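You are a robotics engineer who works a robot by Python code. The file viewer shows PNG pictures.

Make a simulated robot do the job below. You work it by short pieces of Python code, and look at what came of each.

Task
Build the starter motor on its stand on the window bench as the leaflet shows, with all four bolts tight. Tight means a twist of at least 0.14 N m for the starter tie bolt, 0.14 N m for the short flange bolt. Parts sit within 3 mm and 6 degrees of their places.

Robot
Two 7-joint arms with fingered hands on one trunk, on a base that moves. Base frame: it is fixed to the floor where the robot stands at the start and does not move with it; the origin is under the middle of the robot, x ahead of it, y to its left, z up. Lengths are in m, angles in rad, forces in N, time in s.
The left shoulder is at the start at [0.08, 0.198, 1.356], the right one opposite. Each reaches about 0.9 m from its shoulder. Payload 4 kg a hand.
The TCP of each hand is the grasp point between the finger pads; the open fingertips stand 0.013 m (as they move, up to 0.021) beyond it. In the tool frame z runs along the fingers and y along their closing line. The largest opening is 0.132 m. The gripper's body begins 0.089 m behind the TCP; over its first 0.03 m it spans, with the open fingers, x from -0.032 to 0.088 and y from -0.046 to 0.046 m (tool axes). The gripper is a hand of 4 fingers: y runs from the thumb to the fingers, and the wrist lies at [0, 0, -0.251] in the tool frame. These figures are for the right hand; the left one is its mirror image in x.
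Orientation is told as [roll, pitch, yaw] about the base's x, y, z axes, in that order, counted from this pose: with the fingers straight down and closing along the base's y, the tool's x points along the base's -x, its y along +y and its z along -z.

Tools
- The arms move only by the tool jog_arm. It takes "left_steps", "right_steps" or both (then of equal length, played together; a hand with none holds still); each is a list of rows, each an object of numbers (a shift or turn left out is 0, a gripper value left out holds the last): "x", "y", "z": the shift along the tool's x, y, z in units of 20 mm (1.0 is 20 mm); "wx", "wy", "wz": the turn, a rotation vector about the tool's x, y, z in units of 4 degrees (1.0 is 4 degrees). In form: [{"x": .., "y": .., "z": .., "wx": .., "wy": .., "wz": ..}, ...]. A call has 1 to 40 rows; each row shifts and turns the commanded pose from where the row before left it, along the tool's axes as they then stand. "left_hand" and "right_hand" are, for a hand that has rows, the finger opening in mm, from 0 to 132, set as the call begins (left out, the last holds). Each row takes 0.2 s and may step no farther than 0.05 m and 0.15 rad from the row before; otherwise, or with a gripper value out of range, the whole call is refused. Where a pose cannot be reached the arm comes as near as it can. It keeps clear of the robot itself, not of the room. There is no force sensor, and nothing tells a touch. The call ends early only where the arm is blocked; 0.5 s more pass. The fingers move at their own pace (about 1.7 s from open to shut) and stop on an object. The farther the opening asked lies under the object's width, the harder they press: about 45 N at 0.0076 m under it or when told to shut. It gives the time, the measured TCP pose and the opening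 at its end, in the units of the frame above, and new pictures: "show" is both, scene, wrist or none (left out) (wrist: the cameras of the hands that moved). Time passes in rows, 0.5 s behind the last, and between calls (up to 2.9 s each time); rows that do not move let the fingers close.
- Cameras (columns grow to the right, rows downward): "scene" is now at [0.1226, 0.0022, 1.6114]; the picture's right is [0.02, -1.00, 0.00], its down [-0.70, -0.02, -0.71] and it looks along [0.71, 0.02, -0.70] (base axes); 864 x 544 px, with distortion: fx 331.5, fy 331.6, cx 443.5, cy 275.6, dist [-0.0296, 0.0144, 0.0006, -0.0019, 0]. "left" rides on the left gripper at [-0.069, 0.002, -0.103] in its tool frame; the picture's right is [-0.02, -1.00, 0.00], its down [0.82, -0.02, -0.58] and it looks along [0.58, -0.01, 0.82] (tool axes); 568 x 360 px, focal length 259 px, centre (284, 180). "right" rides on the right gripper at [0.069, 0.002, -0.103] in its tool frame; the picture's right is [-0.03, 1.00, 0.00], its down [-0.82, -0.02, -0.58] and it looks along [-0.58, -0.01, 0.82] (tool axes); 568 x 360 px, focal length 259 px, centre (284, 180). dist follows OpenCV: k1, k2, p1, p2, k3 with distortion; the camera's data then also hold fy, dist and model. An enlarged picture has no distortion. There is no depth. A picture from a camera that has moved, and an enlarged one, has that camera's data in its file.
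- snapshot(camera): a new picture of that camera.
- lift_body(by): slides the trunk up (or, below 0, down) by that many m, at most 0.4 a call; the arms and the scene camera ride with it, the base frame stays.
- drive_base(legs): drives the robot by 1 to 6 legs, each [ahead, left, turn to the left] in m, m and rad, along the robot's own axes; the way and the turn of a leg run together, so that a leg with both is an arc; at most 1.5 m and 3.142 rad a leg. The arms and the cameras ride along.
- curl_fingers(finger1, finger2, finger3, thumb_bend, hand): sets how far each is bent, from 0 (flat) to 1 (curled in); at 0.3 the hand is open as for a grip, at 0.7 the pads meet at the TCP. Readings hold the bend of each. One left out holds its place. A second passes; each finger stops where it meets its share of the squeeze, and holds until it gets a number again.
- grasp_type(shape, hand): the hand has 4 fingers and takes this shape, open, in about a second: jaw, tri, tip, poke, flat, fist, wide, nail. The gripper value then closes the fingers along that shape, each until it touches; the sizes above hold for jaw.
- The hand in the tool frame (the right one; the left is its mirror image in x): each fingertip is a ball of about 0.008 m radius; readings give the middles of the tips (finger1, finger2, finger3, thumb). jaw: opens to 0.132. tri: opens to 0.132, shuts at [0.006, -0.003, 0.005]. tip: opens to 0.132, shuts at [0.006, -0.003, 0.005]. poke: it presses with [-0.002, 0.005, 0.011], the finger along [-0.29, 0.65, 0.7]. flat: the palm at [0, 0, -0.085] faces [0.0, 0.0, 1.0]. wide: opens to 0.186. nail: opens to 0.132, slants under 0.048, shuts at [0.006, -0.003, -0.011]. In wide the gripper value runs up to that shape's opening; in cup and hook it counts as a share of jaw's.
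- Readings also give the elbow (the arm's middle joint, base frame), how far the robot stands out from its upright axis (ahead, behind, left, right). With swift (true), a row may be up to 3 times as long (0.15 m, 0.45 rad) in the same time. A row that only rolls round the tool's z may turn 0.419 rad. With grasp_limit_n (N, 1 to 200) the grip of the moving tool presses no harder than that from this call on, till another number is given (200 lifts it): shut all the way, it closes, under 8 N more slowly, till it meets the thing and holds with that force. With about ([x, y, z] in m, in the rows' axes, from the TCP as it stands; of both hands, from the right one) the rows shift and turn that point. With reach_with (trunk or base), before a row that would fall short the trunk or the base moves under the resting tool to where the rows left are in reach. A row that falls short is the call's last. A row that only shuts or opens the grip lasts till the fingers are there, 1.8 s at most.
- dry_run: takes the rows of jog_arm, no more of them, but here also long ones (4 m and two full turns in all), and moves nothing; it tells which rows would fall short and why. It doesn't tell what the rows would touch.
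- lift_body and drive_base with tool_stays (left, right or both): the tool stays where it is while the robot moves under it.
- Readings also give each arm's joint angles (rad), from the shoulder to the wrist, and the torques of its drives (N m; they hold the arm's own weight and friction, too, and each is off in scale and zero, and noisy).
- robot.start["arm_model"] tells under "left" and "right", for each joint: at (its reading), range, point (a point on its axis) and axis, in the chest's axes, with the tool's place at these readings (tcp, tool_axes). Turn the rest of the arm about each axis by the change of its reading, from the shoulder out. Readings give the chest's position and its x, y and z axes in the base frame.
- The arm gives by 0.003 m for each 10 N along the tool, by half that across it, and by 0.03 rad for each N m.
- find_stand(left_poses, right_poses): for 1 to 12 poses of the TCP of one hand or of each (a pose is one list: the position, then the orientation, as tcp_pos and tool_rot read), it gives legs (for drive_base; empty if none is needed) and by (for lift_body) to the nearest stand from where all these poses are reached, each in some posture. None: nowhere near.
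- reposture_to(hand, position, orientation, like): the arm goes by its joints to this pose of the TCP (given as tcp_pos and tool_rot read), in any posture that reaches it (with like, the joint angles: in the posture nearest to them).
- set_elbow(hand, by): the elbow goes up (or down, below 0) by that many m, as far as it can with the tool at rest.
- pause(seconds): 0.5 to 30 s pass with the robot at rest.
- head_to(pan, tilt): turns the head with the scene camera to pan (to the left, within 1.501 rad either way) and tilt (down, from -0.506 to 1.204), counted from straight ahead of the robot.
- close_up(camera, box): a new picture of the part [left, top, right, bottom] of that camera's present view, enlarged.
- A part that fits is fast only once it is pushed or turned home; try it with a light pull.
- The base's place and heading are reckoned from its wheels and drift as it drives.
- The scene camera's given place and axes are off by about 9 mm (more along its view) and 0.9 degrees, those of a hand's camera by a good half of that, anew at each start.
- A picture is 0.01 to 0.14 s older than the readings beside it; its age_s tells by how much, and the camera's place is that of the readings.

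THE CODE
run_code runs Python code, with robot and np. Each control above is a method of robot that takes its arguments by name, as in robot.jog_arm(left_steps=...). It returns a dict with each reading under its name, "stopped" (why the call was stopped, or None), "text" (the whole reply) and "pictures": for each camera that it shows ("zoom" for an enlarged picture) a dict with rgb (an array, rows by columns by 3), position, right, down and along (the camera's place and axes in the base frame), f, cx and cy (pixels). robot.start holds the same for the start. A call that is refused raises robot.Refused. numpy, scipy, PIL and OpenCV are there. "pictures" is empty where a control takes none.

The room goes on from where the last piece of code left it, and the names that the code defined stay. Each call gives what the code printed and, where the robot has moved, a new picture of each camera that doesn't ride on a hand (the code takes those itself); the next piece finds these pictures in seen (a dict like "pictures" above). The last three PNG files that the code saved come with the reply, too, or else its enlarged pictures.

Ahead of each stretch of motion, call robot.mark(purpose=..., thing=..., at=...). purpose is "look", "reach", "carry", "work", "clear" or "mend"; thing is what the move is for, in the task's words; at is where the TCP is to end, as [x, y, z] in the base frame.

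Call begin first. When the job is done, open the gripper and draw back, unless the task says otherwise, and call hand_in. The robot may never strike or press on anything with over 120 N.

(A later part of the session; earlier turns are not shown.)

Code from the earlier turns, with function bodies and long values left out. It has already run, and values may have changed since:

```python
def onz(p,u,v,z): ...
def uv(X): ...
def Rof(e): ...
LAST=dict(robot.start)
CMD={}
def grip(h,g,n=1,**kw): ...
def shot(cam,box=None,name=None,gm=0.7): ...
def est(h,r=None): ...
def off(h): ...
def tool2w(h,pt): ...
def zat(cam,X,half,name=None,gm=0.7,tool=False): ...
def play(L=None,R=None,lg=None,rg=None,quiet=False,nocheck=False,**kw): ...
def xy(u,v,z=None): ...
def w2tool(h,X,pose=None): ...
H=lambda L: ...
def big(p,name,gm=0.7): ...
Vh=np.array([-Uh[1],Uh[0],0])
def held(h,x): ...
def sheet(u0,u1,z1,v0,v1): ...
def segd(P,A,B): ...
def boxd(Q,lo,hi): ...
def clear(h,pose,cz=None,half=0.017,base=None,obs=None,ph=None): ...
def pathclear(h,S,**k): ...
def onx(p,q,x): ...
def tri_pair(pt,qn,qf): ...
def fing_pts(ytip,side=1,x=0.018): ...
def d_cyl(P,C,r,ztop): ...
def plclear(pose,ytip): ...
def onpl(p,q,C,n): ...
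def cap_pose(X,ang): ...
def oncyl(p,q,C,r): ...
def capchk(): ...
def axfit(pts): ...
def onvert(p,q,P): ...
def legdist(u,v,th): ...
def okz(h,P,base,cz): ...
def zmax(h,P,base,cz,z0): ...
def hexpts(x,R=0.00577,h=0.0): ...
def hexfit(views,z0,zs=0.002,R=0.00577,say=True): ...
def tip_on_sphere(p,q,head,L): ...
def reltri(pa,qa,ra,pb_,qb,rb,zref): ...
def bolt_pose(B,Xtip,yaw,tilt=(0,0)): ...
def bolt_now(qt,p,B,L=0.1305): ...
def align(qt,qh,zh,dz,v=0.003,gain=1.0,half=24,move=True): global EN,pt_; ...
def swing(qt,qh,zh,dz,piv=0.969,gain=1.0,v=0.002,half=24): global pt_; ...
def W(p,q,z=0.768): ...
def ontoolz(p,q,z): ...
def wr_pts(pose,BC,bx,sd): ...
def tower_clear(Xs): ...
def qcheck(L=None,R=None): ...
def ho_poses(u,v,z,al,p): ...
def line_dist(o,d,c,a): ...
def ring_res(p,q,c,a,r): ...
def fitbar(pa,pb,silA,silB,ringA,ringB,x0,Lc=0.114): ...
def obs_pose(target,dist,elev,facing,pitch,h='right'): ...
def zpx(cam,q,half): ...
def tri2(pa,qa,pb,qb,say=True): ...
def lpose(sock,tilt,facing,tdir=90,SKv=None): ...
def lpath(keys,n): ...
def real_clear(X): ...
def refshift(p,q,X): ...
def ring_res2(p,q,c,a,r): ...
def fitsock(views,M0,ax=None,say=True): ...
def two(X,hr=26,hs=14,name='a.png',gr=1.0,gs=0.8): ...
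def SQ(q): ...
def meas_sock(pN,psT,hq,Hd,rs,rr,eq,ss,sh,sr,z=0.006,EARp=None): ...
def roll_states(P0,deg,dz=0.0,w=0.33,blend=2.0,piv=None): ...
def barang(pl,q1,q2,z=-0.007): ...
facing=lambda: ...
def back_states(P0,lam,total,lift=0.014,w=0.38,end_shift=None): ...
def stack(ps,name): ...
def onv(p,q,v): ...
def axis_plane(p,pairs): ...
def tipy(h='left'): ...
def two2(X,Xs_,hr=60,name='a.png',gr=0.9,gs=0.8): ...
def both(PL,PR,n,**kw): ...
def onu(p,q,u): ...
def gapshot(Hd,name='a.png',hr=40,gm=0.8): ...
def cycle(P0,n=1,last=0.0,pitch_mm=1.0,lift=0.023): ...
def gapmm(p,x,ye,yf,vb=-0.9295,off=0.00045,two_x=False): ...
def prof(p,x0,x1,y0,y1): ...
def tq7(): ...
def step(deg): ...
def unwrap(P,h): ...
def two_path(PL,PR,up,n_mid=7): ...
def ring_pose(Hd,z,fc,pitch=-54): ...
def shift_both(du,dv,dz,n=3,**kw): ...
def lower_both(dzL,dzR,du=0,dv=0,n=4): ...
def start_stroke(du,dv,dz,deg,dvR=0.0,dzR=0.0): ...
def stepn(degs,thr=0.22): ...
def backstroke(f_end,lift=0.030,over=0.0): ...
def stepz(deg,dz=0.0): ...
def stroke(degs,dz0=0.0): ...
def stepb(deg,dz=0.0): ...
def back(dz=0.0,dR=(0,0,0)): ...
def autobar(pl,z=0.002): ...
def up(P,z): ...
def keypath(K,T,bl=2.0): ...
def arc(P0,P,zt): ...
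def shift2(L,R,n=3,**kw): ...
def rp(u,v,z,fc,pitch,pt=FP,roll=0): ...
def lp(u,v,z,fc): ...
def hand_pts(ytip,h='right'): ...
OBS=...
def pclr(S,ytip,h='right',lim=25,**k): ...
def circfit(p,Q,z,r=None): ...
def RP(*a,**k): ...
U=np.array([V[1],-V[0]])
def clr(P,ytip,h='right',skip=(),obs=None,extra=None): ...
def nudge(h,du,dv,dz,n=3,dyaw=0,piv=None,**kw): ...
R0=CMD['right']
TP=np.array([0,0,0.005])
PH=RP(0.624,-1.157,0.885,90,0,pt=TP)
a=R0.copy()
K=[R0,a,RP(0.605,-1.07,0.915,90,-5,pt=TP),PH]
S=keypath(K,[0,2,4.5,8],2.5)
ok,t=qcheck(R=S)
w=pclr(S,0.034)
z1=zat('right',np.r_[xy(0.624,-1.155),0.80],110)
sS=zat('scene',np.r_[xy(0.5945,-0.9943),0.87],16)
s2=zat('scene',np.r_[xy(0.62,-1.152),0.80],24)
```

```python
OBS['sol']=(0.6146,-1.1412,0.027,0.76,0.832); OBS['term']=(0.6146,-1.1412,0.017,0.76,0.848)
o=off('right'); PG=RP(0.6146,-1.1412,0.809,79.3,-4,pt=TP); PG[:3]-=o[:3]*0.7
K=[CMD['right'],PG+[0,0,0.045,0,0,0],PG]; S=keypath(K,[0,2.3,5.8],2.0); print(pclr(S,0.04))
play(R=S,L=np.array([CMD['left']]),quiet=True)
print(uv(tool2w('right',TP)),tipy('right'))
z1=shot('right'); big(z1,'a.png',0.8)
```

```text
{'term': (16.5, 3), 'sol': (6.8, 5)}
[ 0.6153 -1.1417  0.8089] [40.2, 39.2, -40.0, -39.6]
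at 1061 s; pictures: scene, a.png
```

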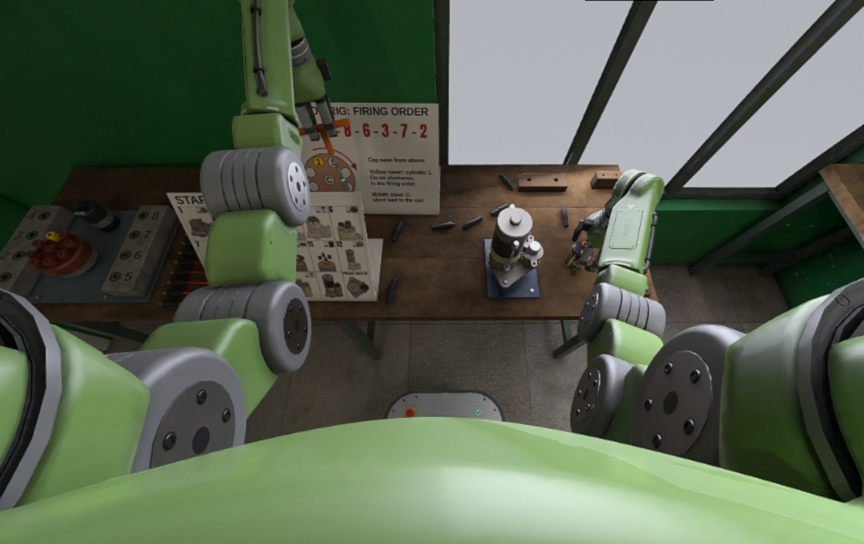

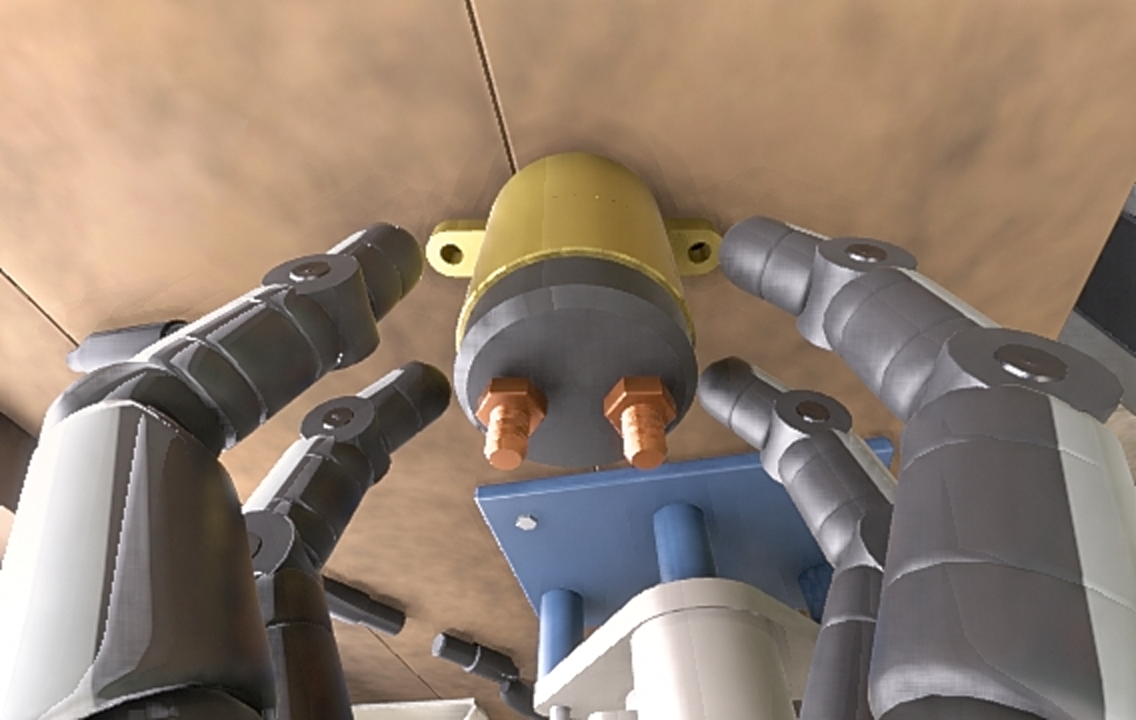

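```python
ze=zpx('right',(575,270),85); big(ze,'b.png',0.8)
def earfit(p,qa,qb,L=0.0738):
    z=0.77
    for i in range(6):
        A=onz(p,*H([qa])[0],z); B=onz(p,*H([qb])[0],z); k=L/np.linalg.norm(A-B); z=p['position'][2]-(p['position'][2]-z)*k
    return (A+B)/2,np.degrees(np.arctan2(*(uv(A-B)[:2][::-1])))
C,an=earfit(z1,(451,254),(699,252)); print(uv(C),an,uv(tool2w('right',TP)))
```

```text
[ 0.615  -1.1403  0.7678] -11.559455668680487 [ 0.6153 -1.1417  0.8089]
at 1061 s; pictures: b.png
```

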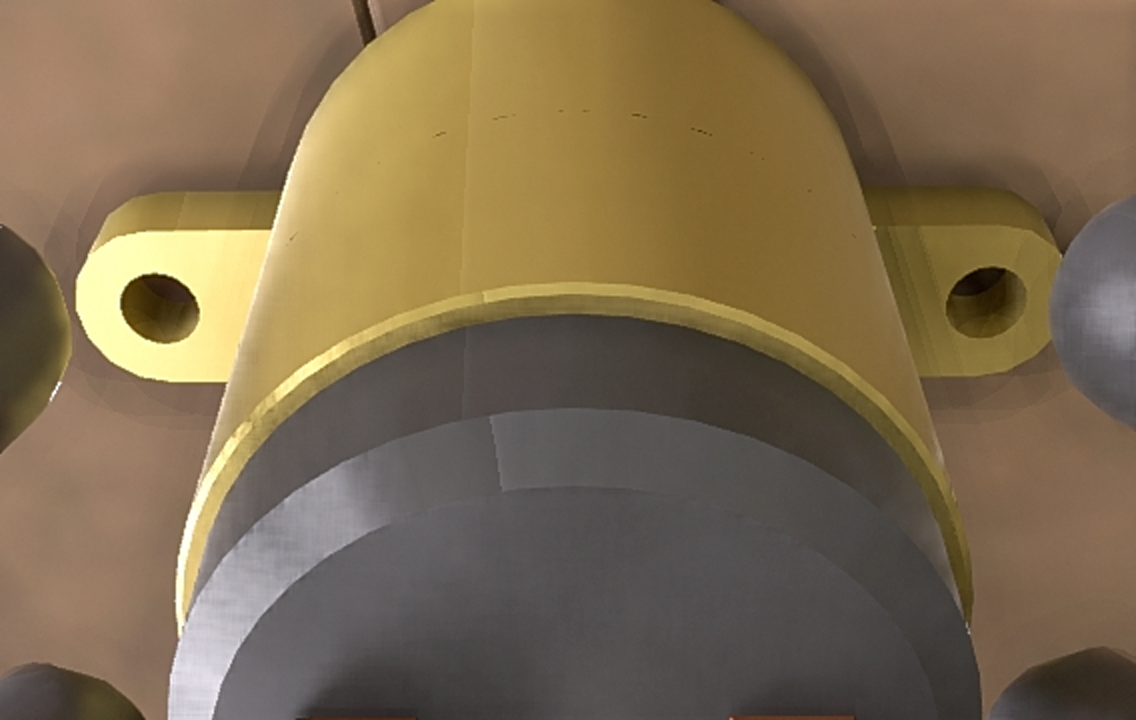

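```python
C,an=earfit(ze,(160,308),(986,303)); print(uv(C),an)
P=CMD['right'].copy(); P[:3]+=0.001*Vh
play(R=np.array([P]*4),rg=22,grasp_limit_n=40,quiet=True)
print(LAST['right_fingertips'],LAST['right_grip_width'],LAST['right_joint torques'])
z1=shot('right'); big(z1,'b.png',0.8)
robot.mark(purpose='carry',thing='solenoid',at=[float(x) for x in np.r_[xy(0.5952,-0.9954),0.913]])
play(R=up(CMD['right'],[0.002,0.006,0.011,0.015]),quiet=True)
print(LAST['right_fingertips'],uv(tool2w('right',TP)),LAST['right_joint torques'])
z2=shot('right'); big(z2,'a.png',0.8)
```

```text
[ 0.6148 -1.14    0.7679] -11.68585506762398
[[0.0179, 0.0256, 0.003], [-0.0177, 0.0254, 0.0052], [-0.0182, -0.0244, 0.0043], [0.0194, -0.0241, 0.0041]] 0.0368 [-1.18, 13.94, 14.08, 6.87, 0.21, -0.04, 0.02]
[[0.0179, 0.0256, 0.003], [-0.0183, 0.0261, 0.0051], [-0.0182, -0.0244, 0.0043], [0.019, -0.0232, 0.0034]] [ 0.615  -1.1407  0.824 ] [-0.99, 15.29, 14.07, 6.66, 0.25, 0.06, 0.01]
at 1065 s; pictures: scene, b.png, a.png
```

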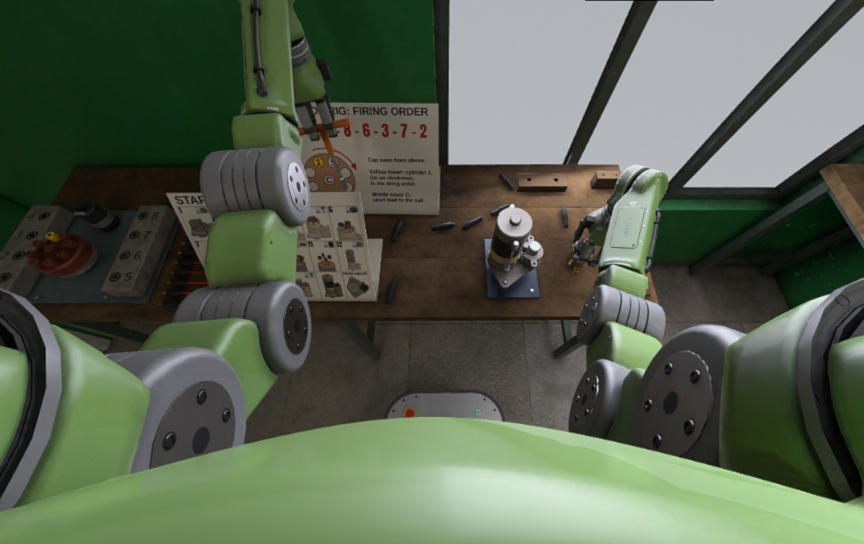

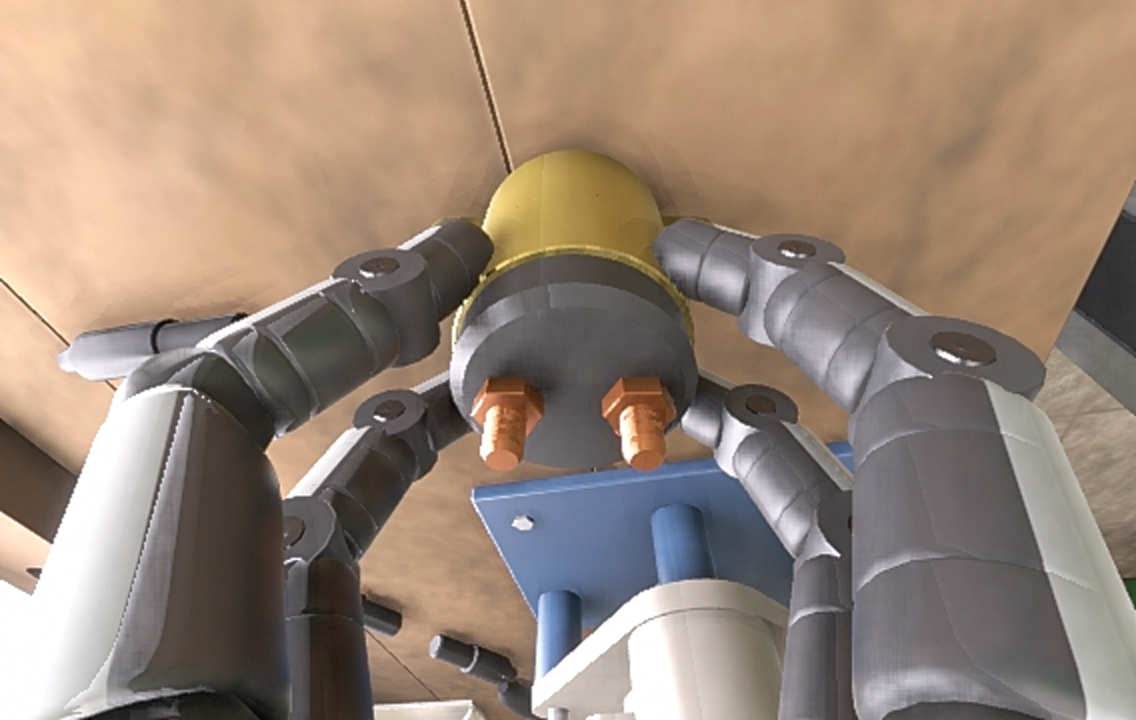

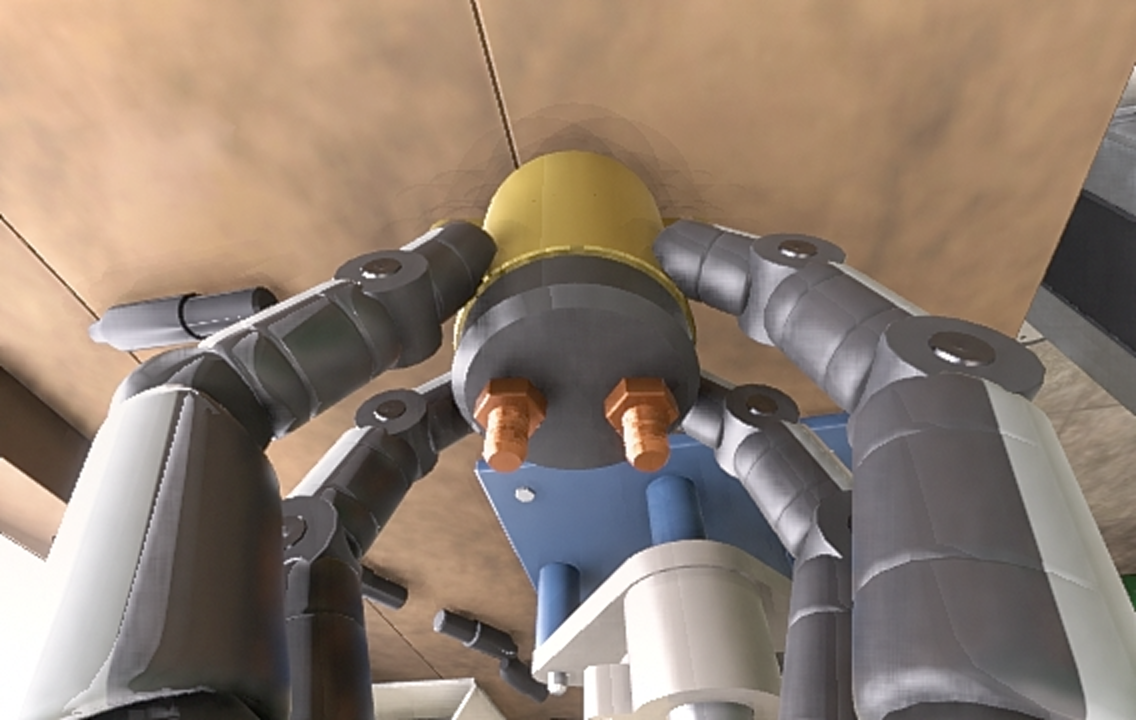

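```python
SB=w2tool('right',np.r_[xy(0.6148,-1.1400),0.7615+0.0151]); SA=Rof(est('right')[3:]).T@np.array([0,0,1.0]); print(SB,SA)
ex=np.cross(SA,[0,1,0]); EXS=(np.array([SB+h*SA+r_*(np.cos(t)*ex+np.sin(t)*np.array([0,1,0])) for t in np.linspace(0,2*np.pi,24,endpoint=False) for h,r_ in ((0,0.027),(0.055,0.027),(0.066,0.025))]),np.zeros(72))
R0=CMD['right']; PB=RP(0.5962,-0.9985,0.8945,90.2,-4,pt=SB)
K=[R0,RP(0.612,-1.125,0.83,81,-4,pt=SB),RP(0.603,-1.07,0.90,86,-4,pt=SB),RP(0.597,-1.015,0.902,90,-4,pt=SB),PB]
S=keypath(K,[0,2.5,6.5,9.5,11.5],2.5); ok,t=qcheck(R=S); w=pclr(S,0.025,extra=EXS,skip=('sol','term')); print(len(S),ok,t[:300],w)
```

```text
[0.0026 0.0004 0.0524] [-0.0688 -0.0019 -0.9976]
14 True  {'bench': (22.1, 0), 'plunger': (12.8, 12), 'tower': (6.5, 13)}
at 1065 s; pictures: scene
```

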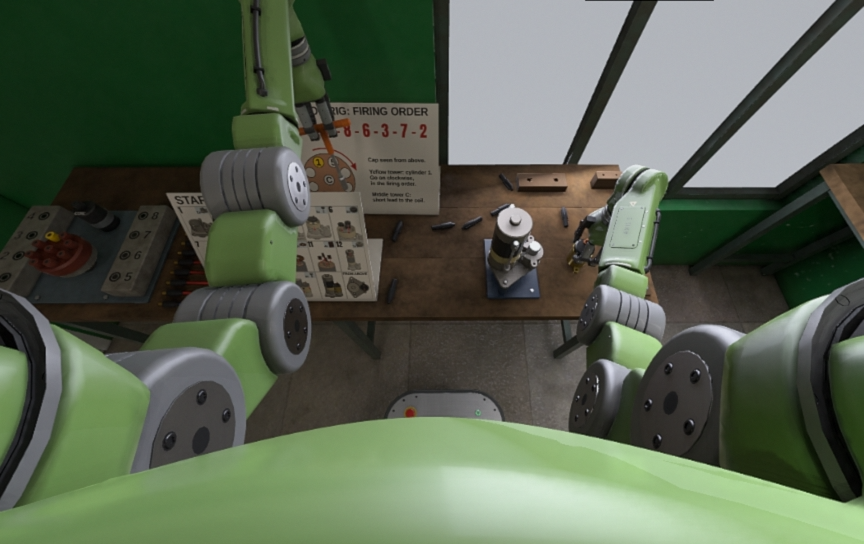

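```python
play(R=S,L=np.array([CMD['left']]),quiet=True)
print(LAST['right_fingertips'],uv(tool2w('right',SB)))
z2=zpx('right',(572,250),130); big(z2,'a.png',0.9)
sS=zat('scene',np.r_[xy(0.58,-0.9943),0.885],20); big(sS,'b.png',0.7)
```

```text
[[0.0179, 0.0256, 0.003], [-0.0183, 0.0261, 0.0051], [-0.0182, -0.0244, 0.0043], [0.019, -0.0232, 0.0034]] [ 0.5955 -0.9982  0.8945]
at 1069 s; pictures: scene, a.png, b.png
```

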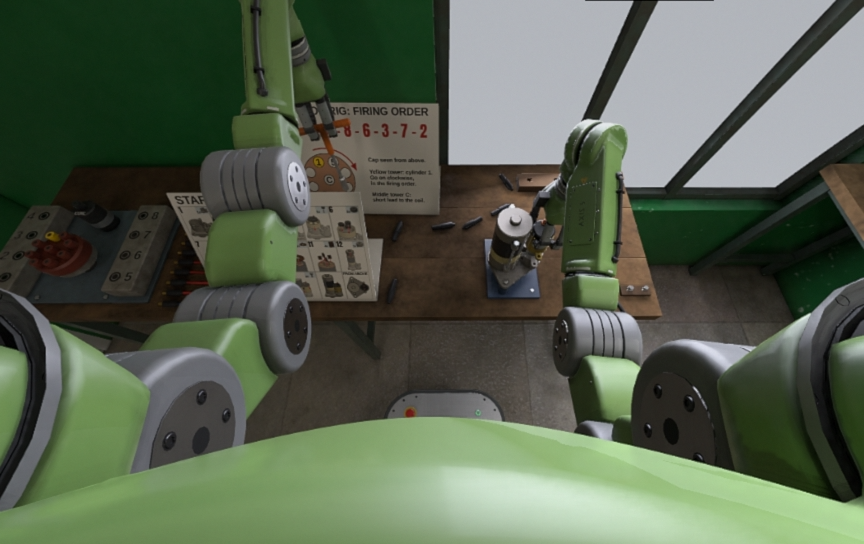

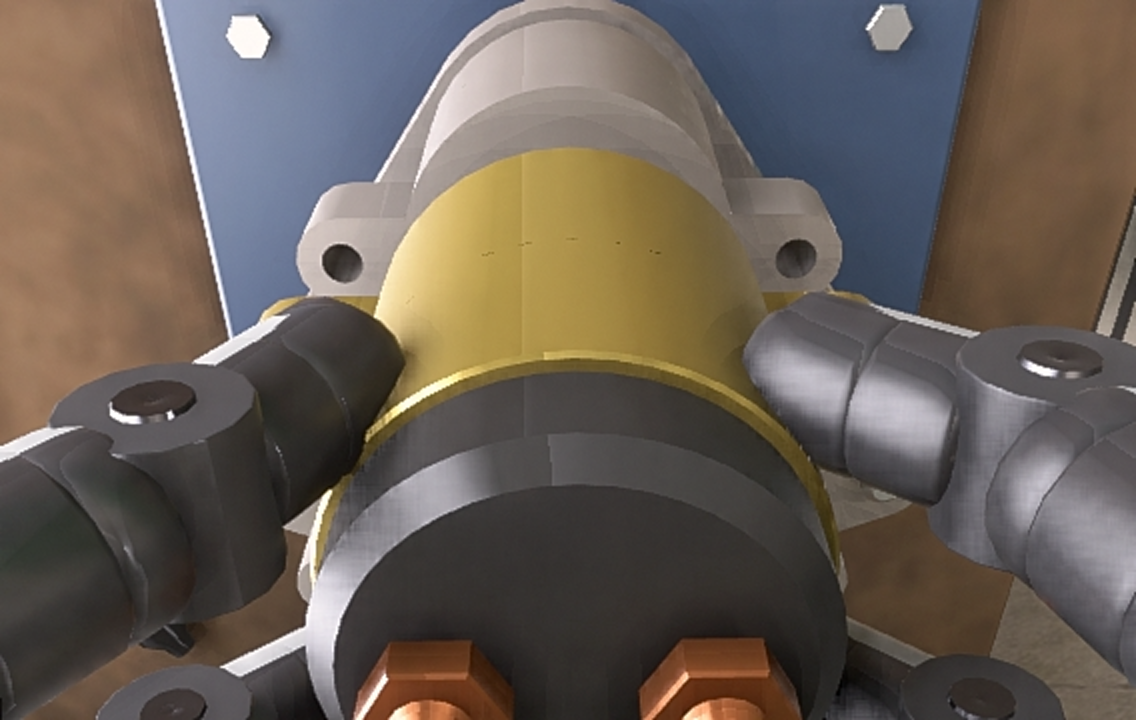

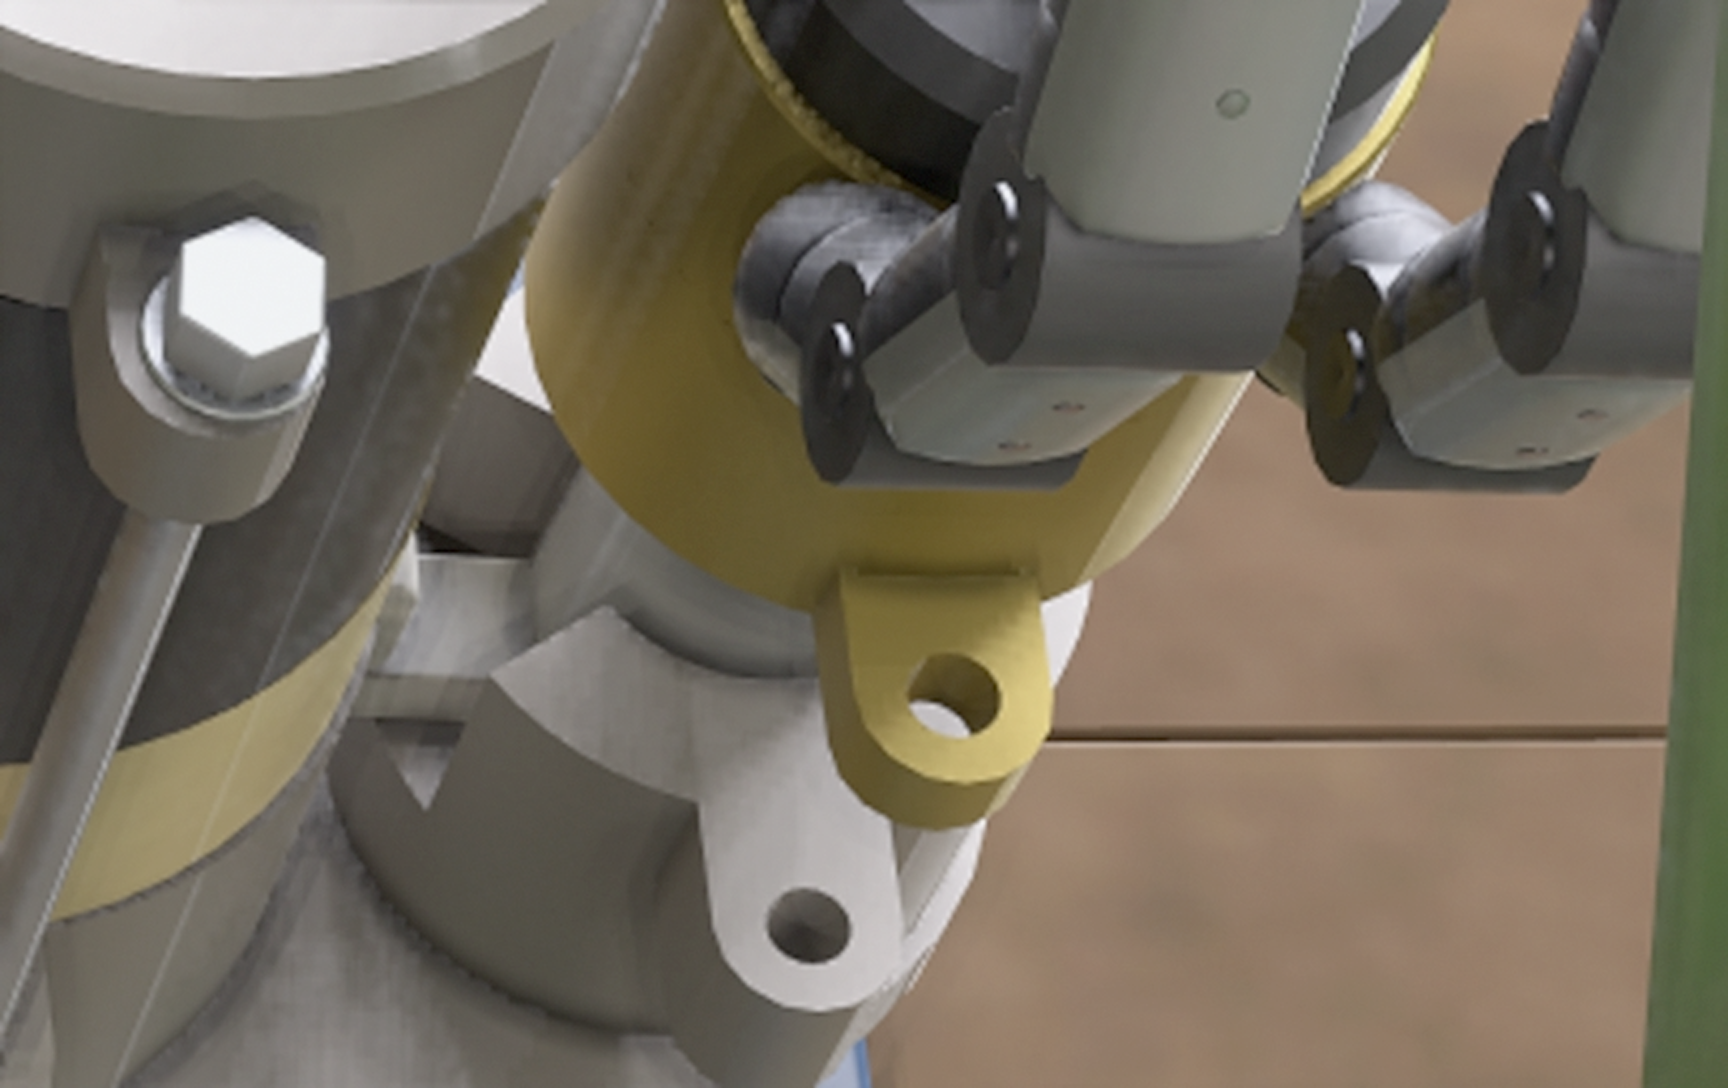

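```python
C,an=earfit(z2,(342,263),(796,258)); print('flange',uv(C),an)
arcq=[(570,147),(480,168),(410,222),(660,168),(730,220)]
for z in (0.891,0.894,0.897): c,e=circfit(z2,arcq,z,r=0.0269); print('R base',z,'dz',round((z-C[2])*1000,1),np.round(uv(c[:2]-C[:2])*1000,1),round(e,2))
A=onz(z2,*H([(335,295)])[0],0.894); B=onz(z2,*H([(800,291)])[0],0.894); print('ear edge dir',np.degrees(np.arctan2(*(uv(A-B)[:2][::-1]))),np.round(uv((A+B)/2-C)*1000,1))
En=onz(sS,*H([(808,924)])[0],0.861); cb2=En[:2]+0.0369*U
for z in (0.890,0.893,0.896):
    c,e=circfit(sS,[(526,290),(550,410),(620,505),(720,577),(810,610),(1100,570),(1160,525)],z)
    hh=onz(sS,*H([(955,695)])[0],z+0.0075)
    print('S base',round((z-0.861)*1000),np.round(uv(c[:2]-cb2)*1000,1),round(c[2]*1000,2),round(e,2),'hole',np.round(uv(hh-En)*1000,1))
```

```text
flange [ 0.5958 -0.9971  0.8629] -0.5497851351839163
R base 0.891 dz 28.1 [-0.1 -0.1] 0.48
R base 0.894 dz 31.1 [-0.1 -1. ] 0.33
R base 0.897 dz 34.1 [-0.1 -1.8] 0.19
ear edge dir -0.6783038525847668 [ 0.2 -8.4 31.1]
S base 29 [ 2.  -2.3] 27.29 0.21 hole [ 1.6 -2.3 36.5]
S base 32 [ 0.3 -1.3] 27.17 0.21 hole [ 0.1 -1.3 39.5]
S base 35 [-1.4 -0.4] 27.05 0.21 hole [-1.5 -0.3 42.5]
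at 1069 s; pictures: none, as the robot has not moved
```

```python
tq0=np.array(LAST['right_joint torques'])
nudge('right',0.2,0.7,-22,n=7)
print(np.array(LAST['right_joint torques'])-tq0,LAST['right_fingertips'])
z2=zpx('right',(572,250),130); big(z2,'a.png',0.9)
sS=zat('scene',np.r_[xy(0.58,-0.9943),0.885],20); big(sS,'b.png',0.7)
```

```text
moved [ -0.1   1.4 -22.5] off [-1.3  0.4 -0.5 -0.6 -4.1  0.6] [25.6, 26.1, -24.4, -23.2]
[ 0.13 -0.93  0.19  0.44 -0.05  0.1  -0.11] [[0.0179, 0.0256, 0.003], [-0.0183, 0.0261, 0.0051], [-0.0182, -0.0244, 0.0043], [0.019, -0.0232, 0.0034]]
at 1071 s; pictures: scene, a.png, b.png
```

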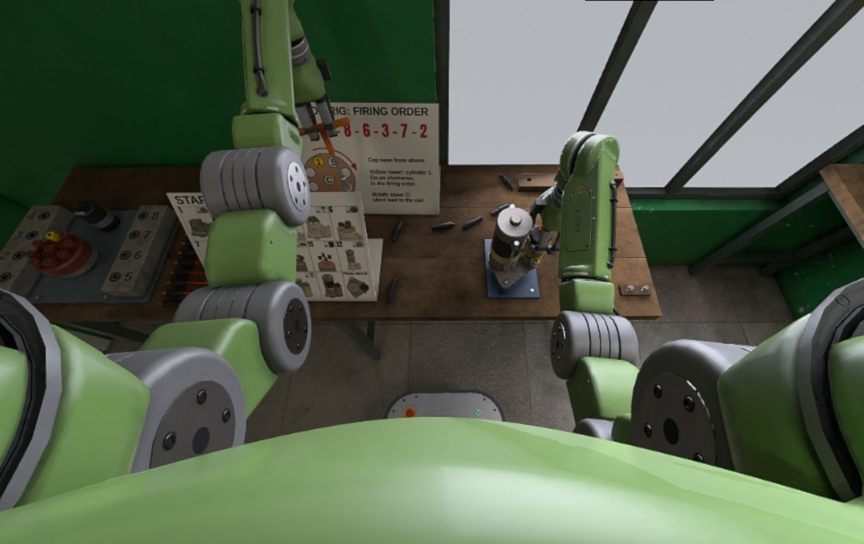

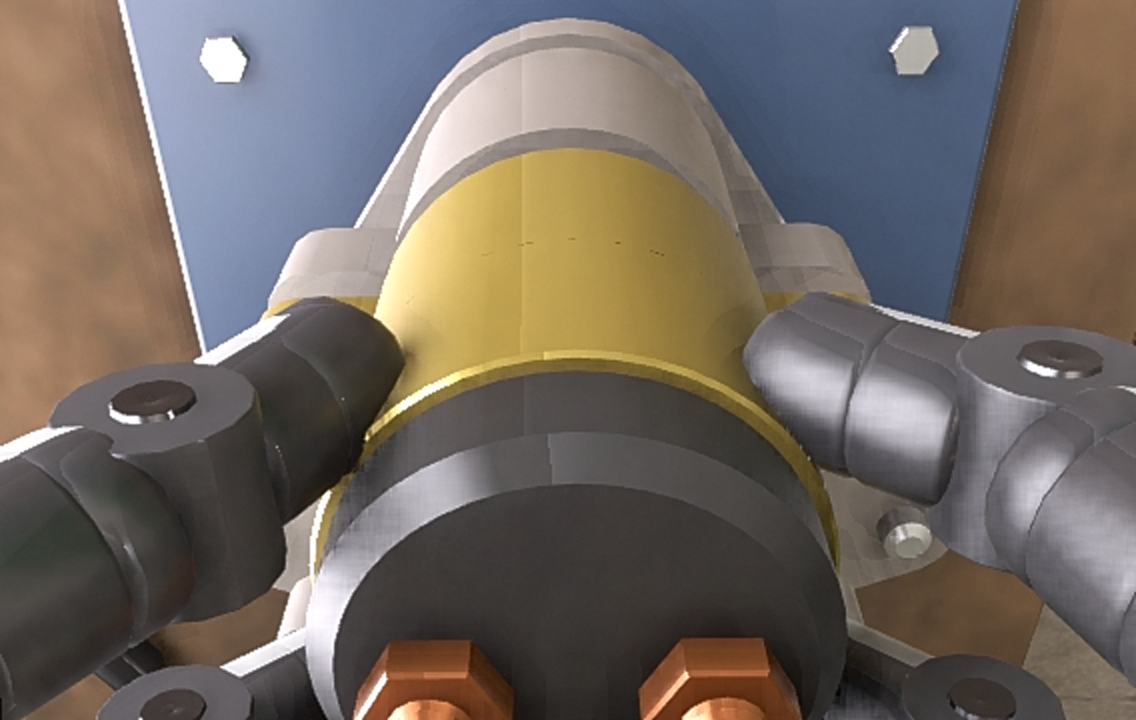

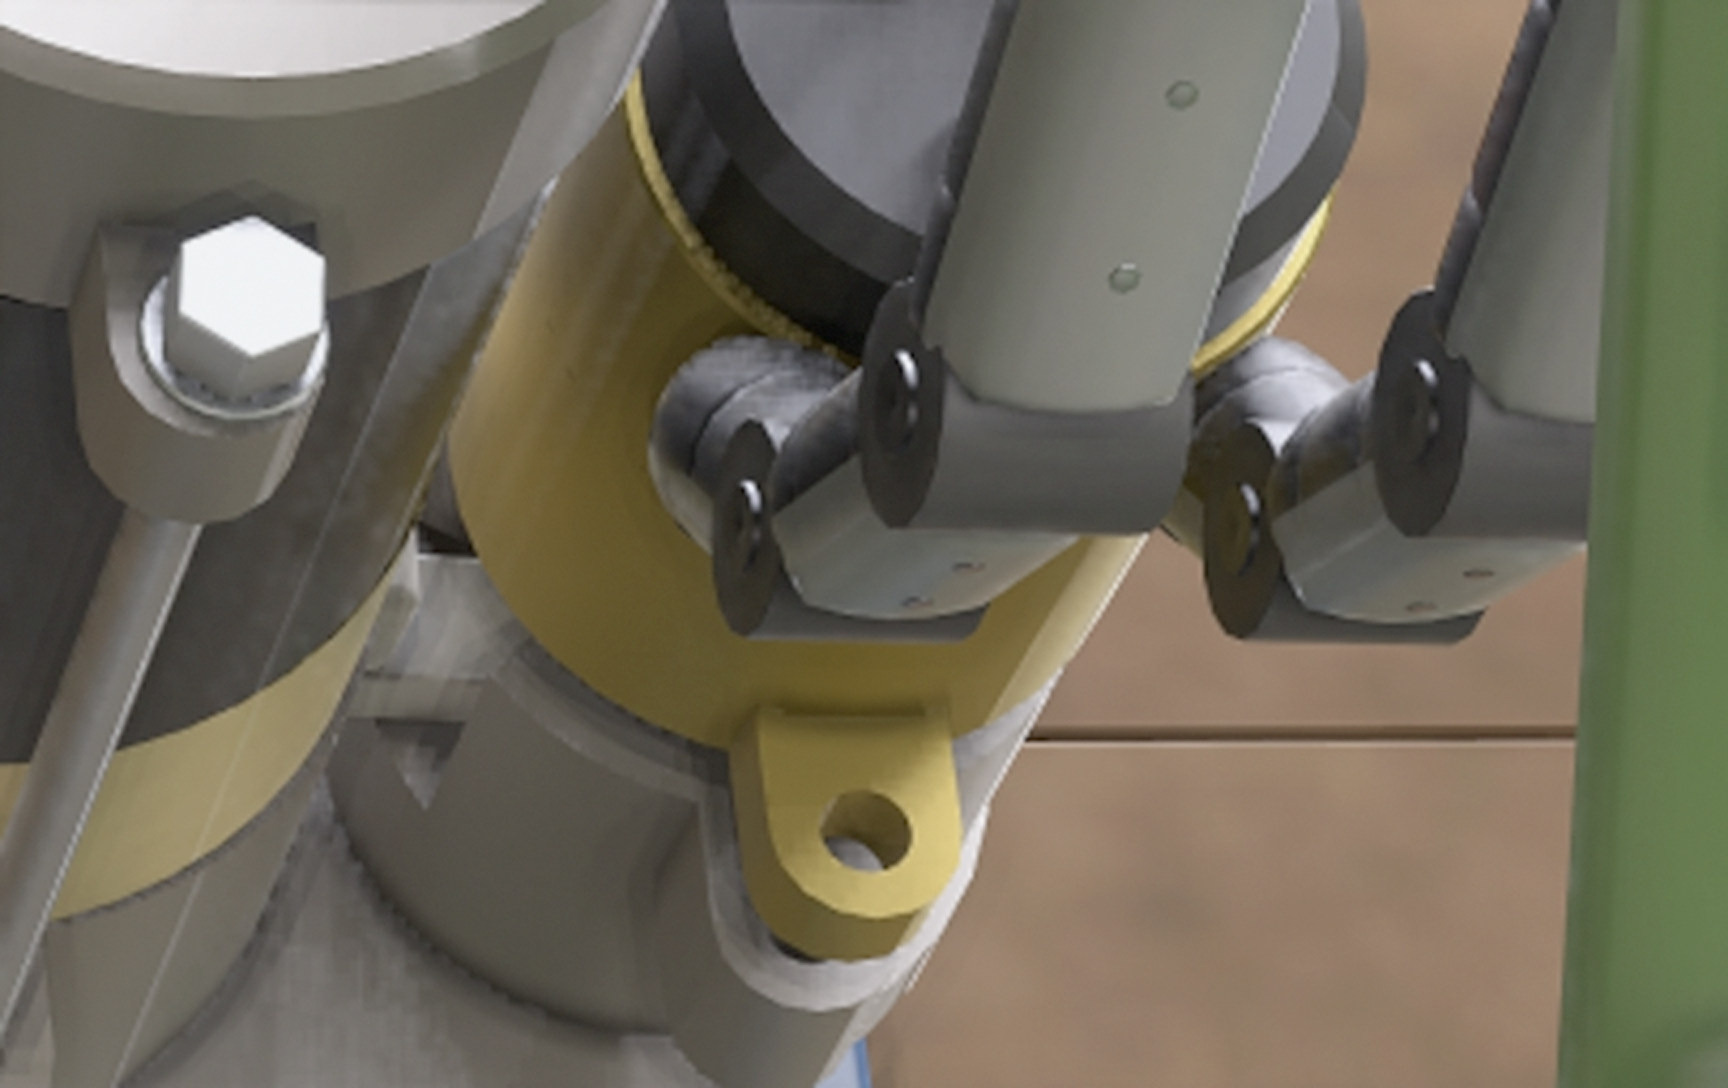

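```python
for z in (0.869,0.871,0.873):
    c,e=circfit(sS,[(449,440),(470,550),(540,645),(640,715),(728,748),(1010,712),(1065,668)],z,r=0.0272)
    hh=onz(sS,*H([(866,830)])[0],z+0.0075)
    print('S base',round((z-0.861)*1000),np.round(uv(c[:2]-cb2)*1000,1),round(e,2),'hole',np.round(uv(hh-En)*1000,1))
cf,e=circfit(z2,[(570,128),(485,148),(412,208),(660,150),(728,205)],0.863,r=0.0271); print(uv(cf[:2]),e)
for z in (0.872,0.874): c,e=circfit(z2,arcq,z,r=0.0272); print('R base',z,np.round(uv(c[:2]-cf[:2])*1000,1),round(e,2))
nudge('right',0.0,-0.1,-8.0,n=4)
z2=zpx('right',(572,210),110); big(z2,'a.png',0.9)
sS=zat('scene',np.r_[xy(0.58,-0.9943),0.885],20); big(sS,'b.png',0.7)
```

```text
S base 8 [ 0.5 -0.7] 0.37 hole [ 0.5 -0.7 15.5]
S base 10 [-0.5 -0.1] 0.35 hole [-0.5 -0.1 17.5]
S base 12 [-1.5  0.5] 0.33 hole [-1.5  0.6 19.5]
[ 0.5955 -0.9962] 0.2771759400089051
R base 0.872 [ 0.1 -0.3] 0.23
R base 0.874 [ 0.1 -0.9] 0.14
moved [ 0.1  0.1 -7.5] off [-1.2  0.6  0.  -0.2 -3.7 -0. ] [25.6, 26.1, -24.4, -23.2]
at 1072 s; pictures: scene, a.png, b.png
```

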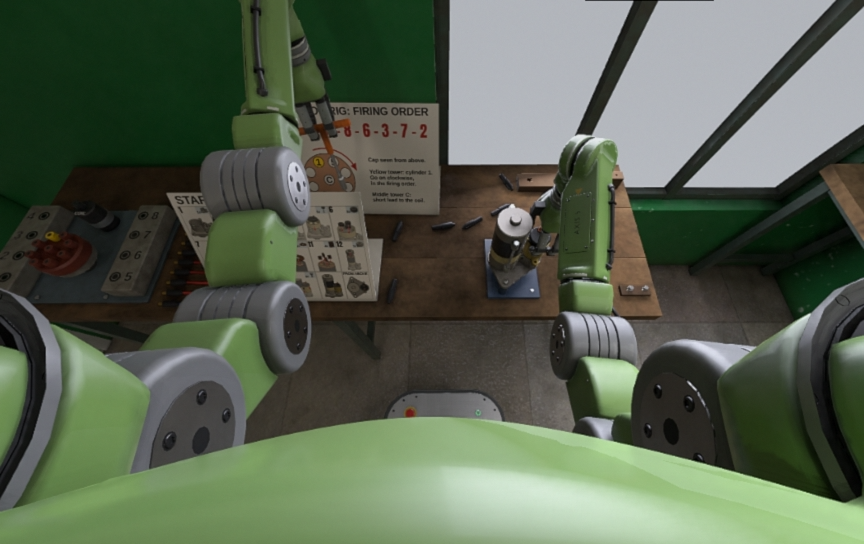

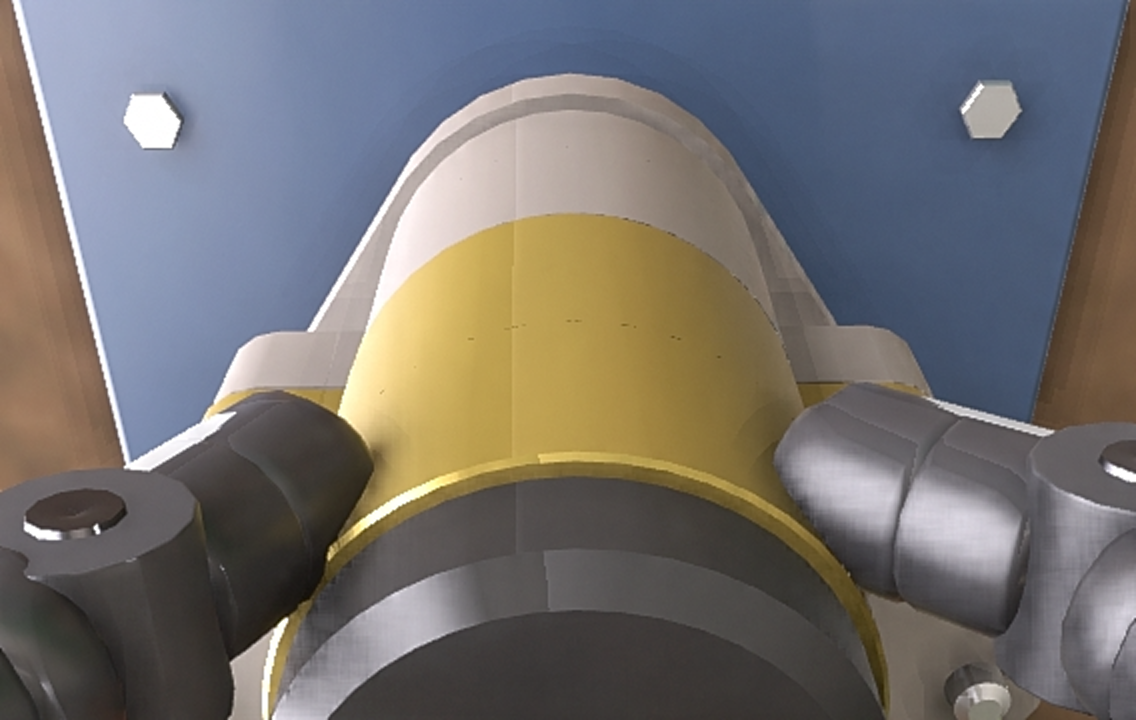

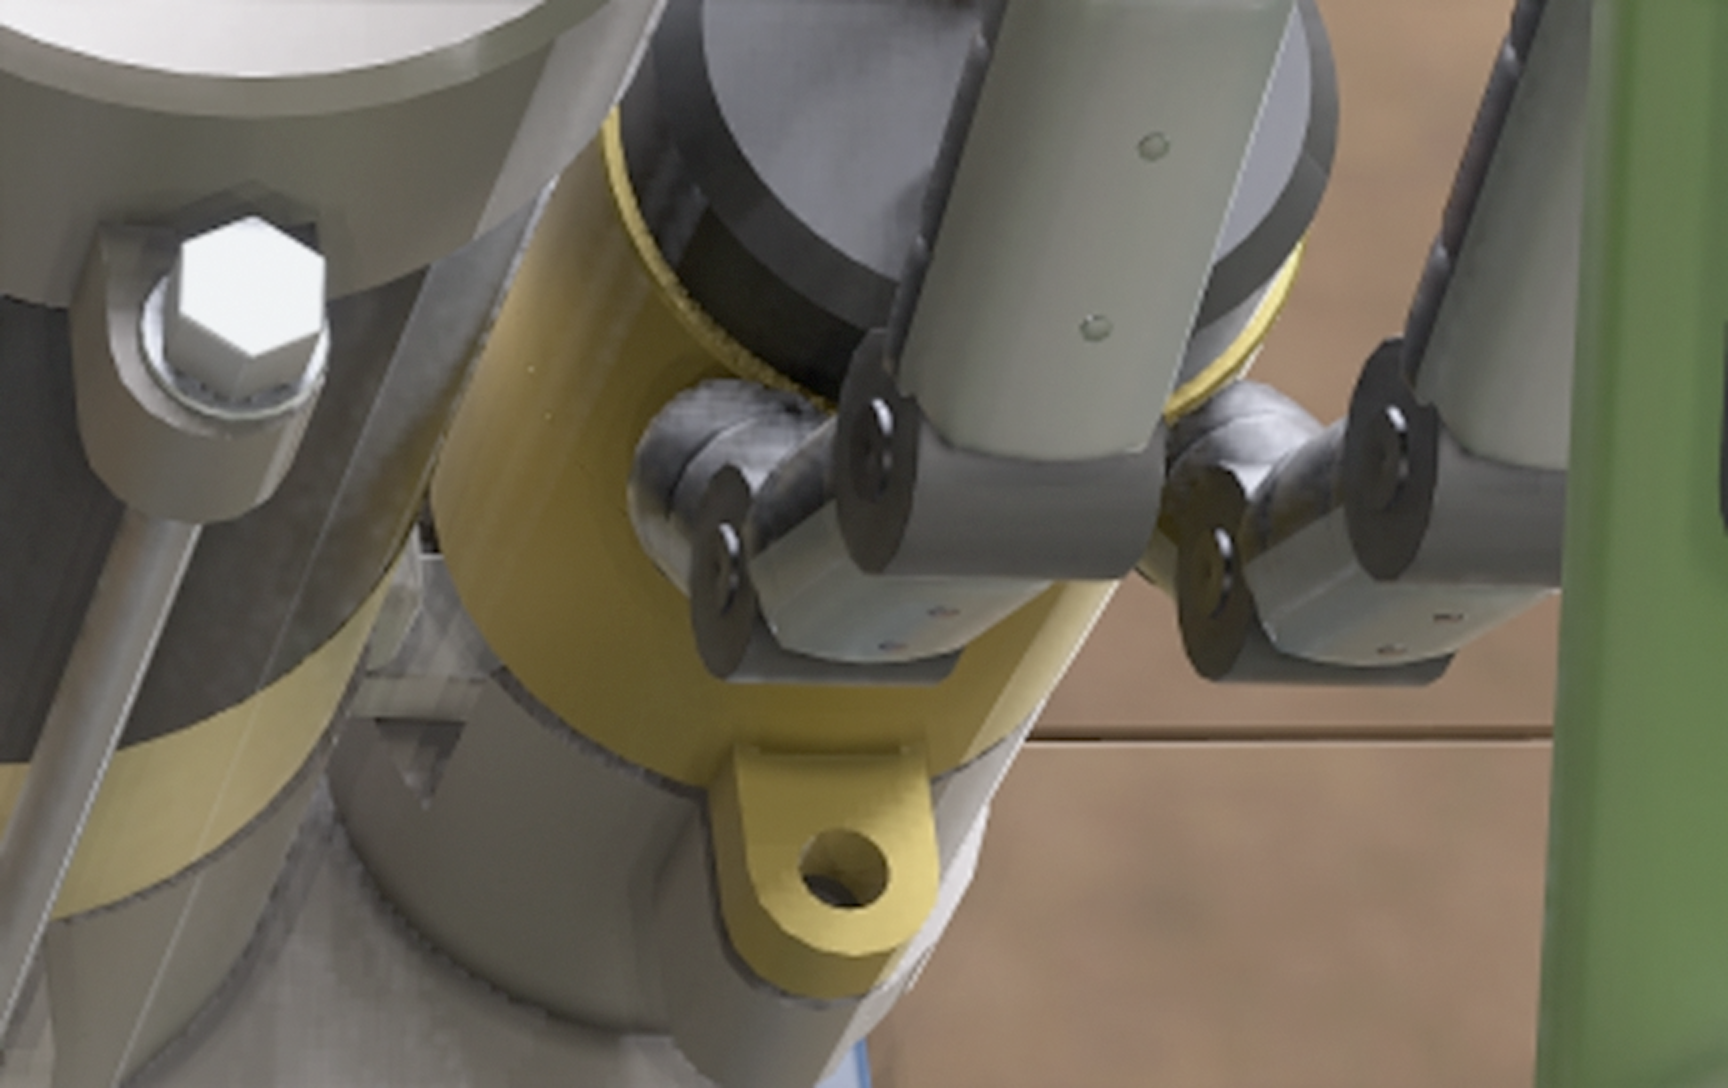

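```python
nudge('right',0.0,0.4,-2.2,n=2)
sS=zat('scene',np.r_[xy(0.58,-0.9943),0.885],20)
robot.mark(purpose='clear',thing='solenoid',at=[float(x) for x in CMD['right'][:3]])
grip('right',64,n=2,quiet=True)
z2=zpx('right',(572,260),90); big(z2,'a.png',0.8)
sS=zat('scene',np.r_[xy(0.565,-0.9943),0.87],14); big(sS,'b.png',0.7)
```

```text
moved [ 0.6  0.1 -1.1] off [-0.5  0.5  1.1 -1.1 -2.6 -0.9] [25.6, 24.7, -24.4, -23.2]
at 1076 s; pictures: scene, a.png, b.png
```

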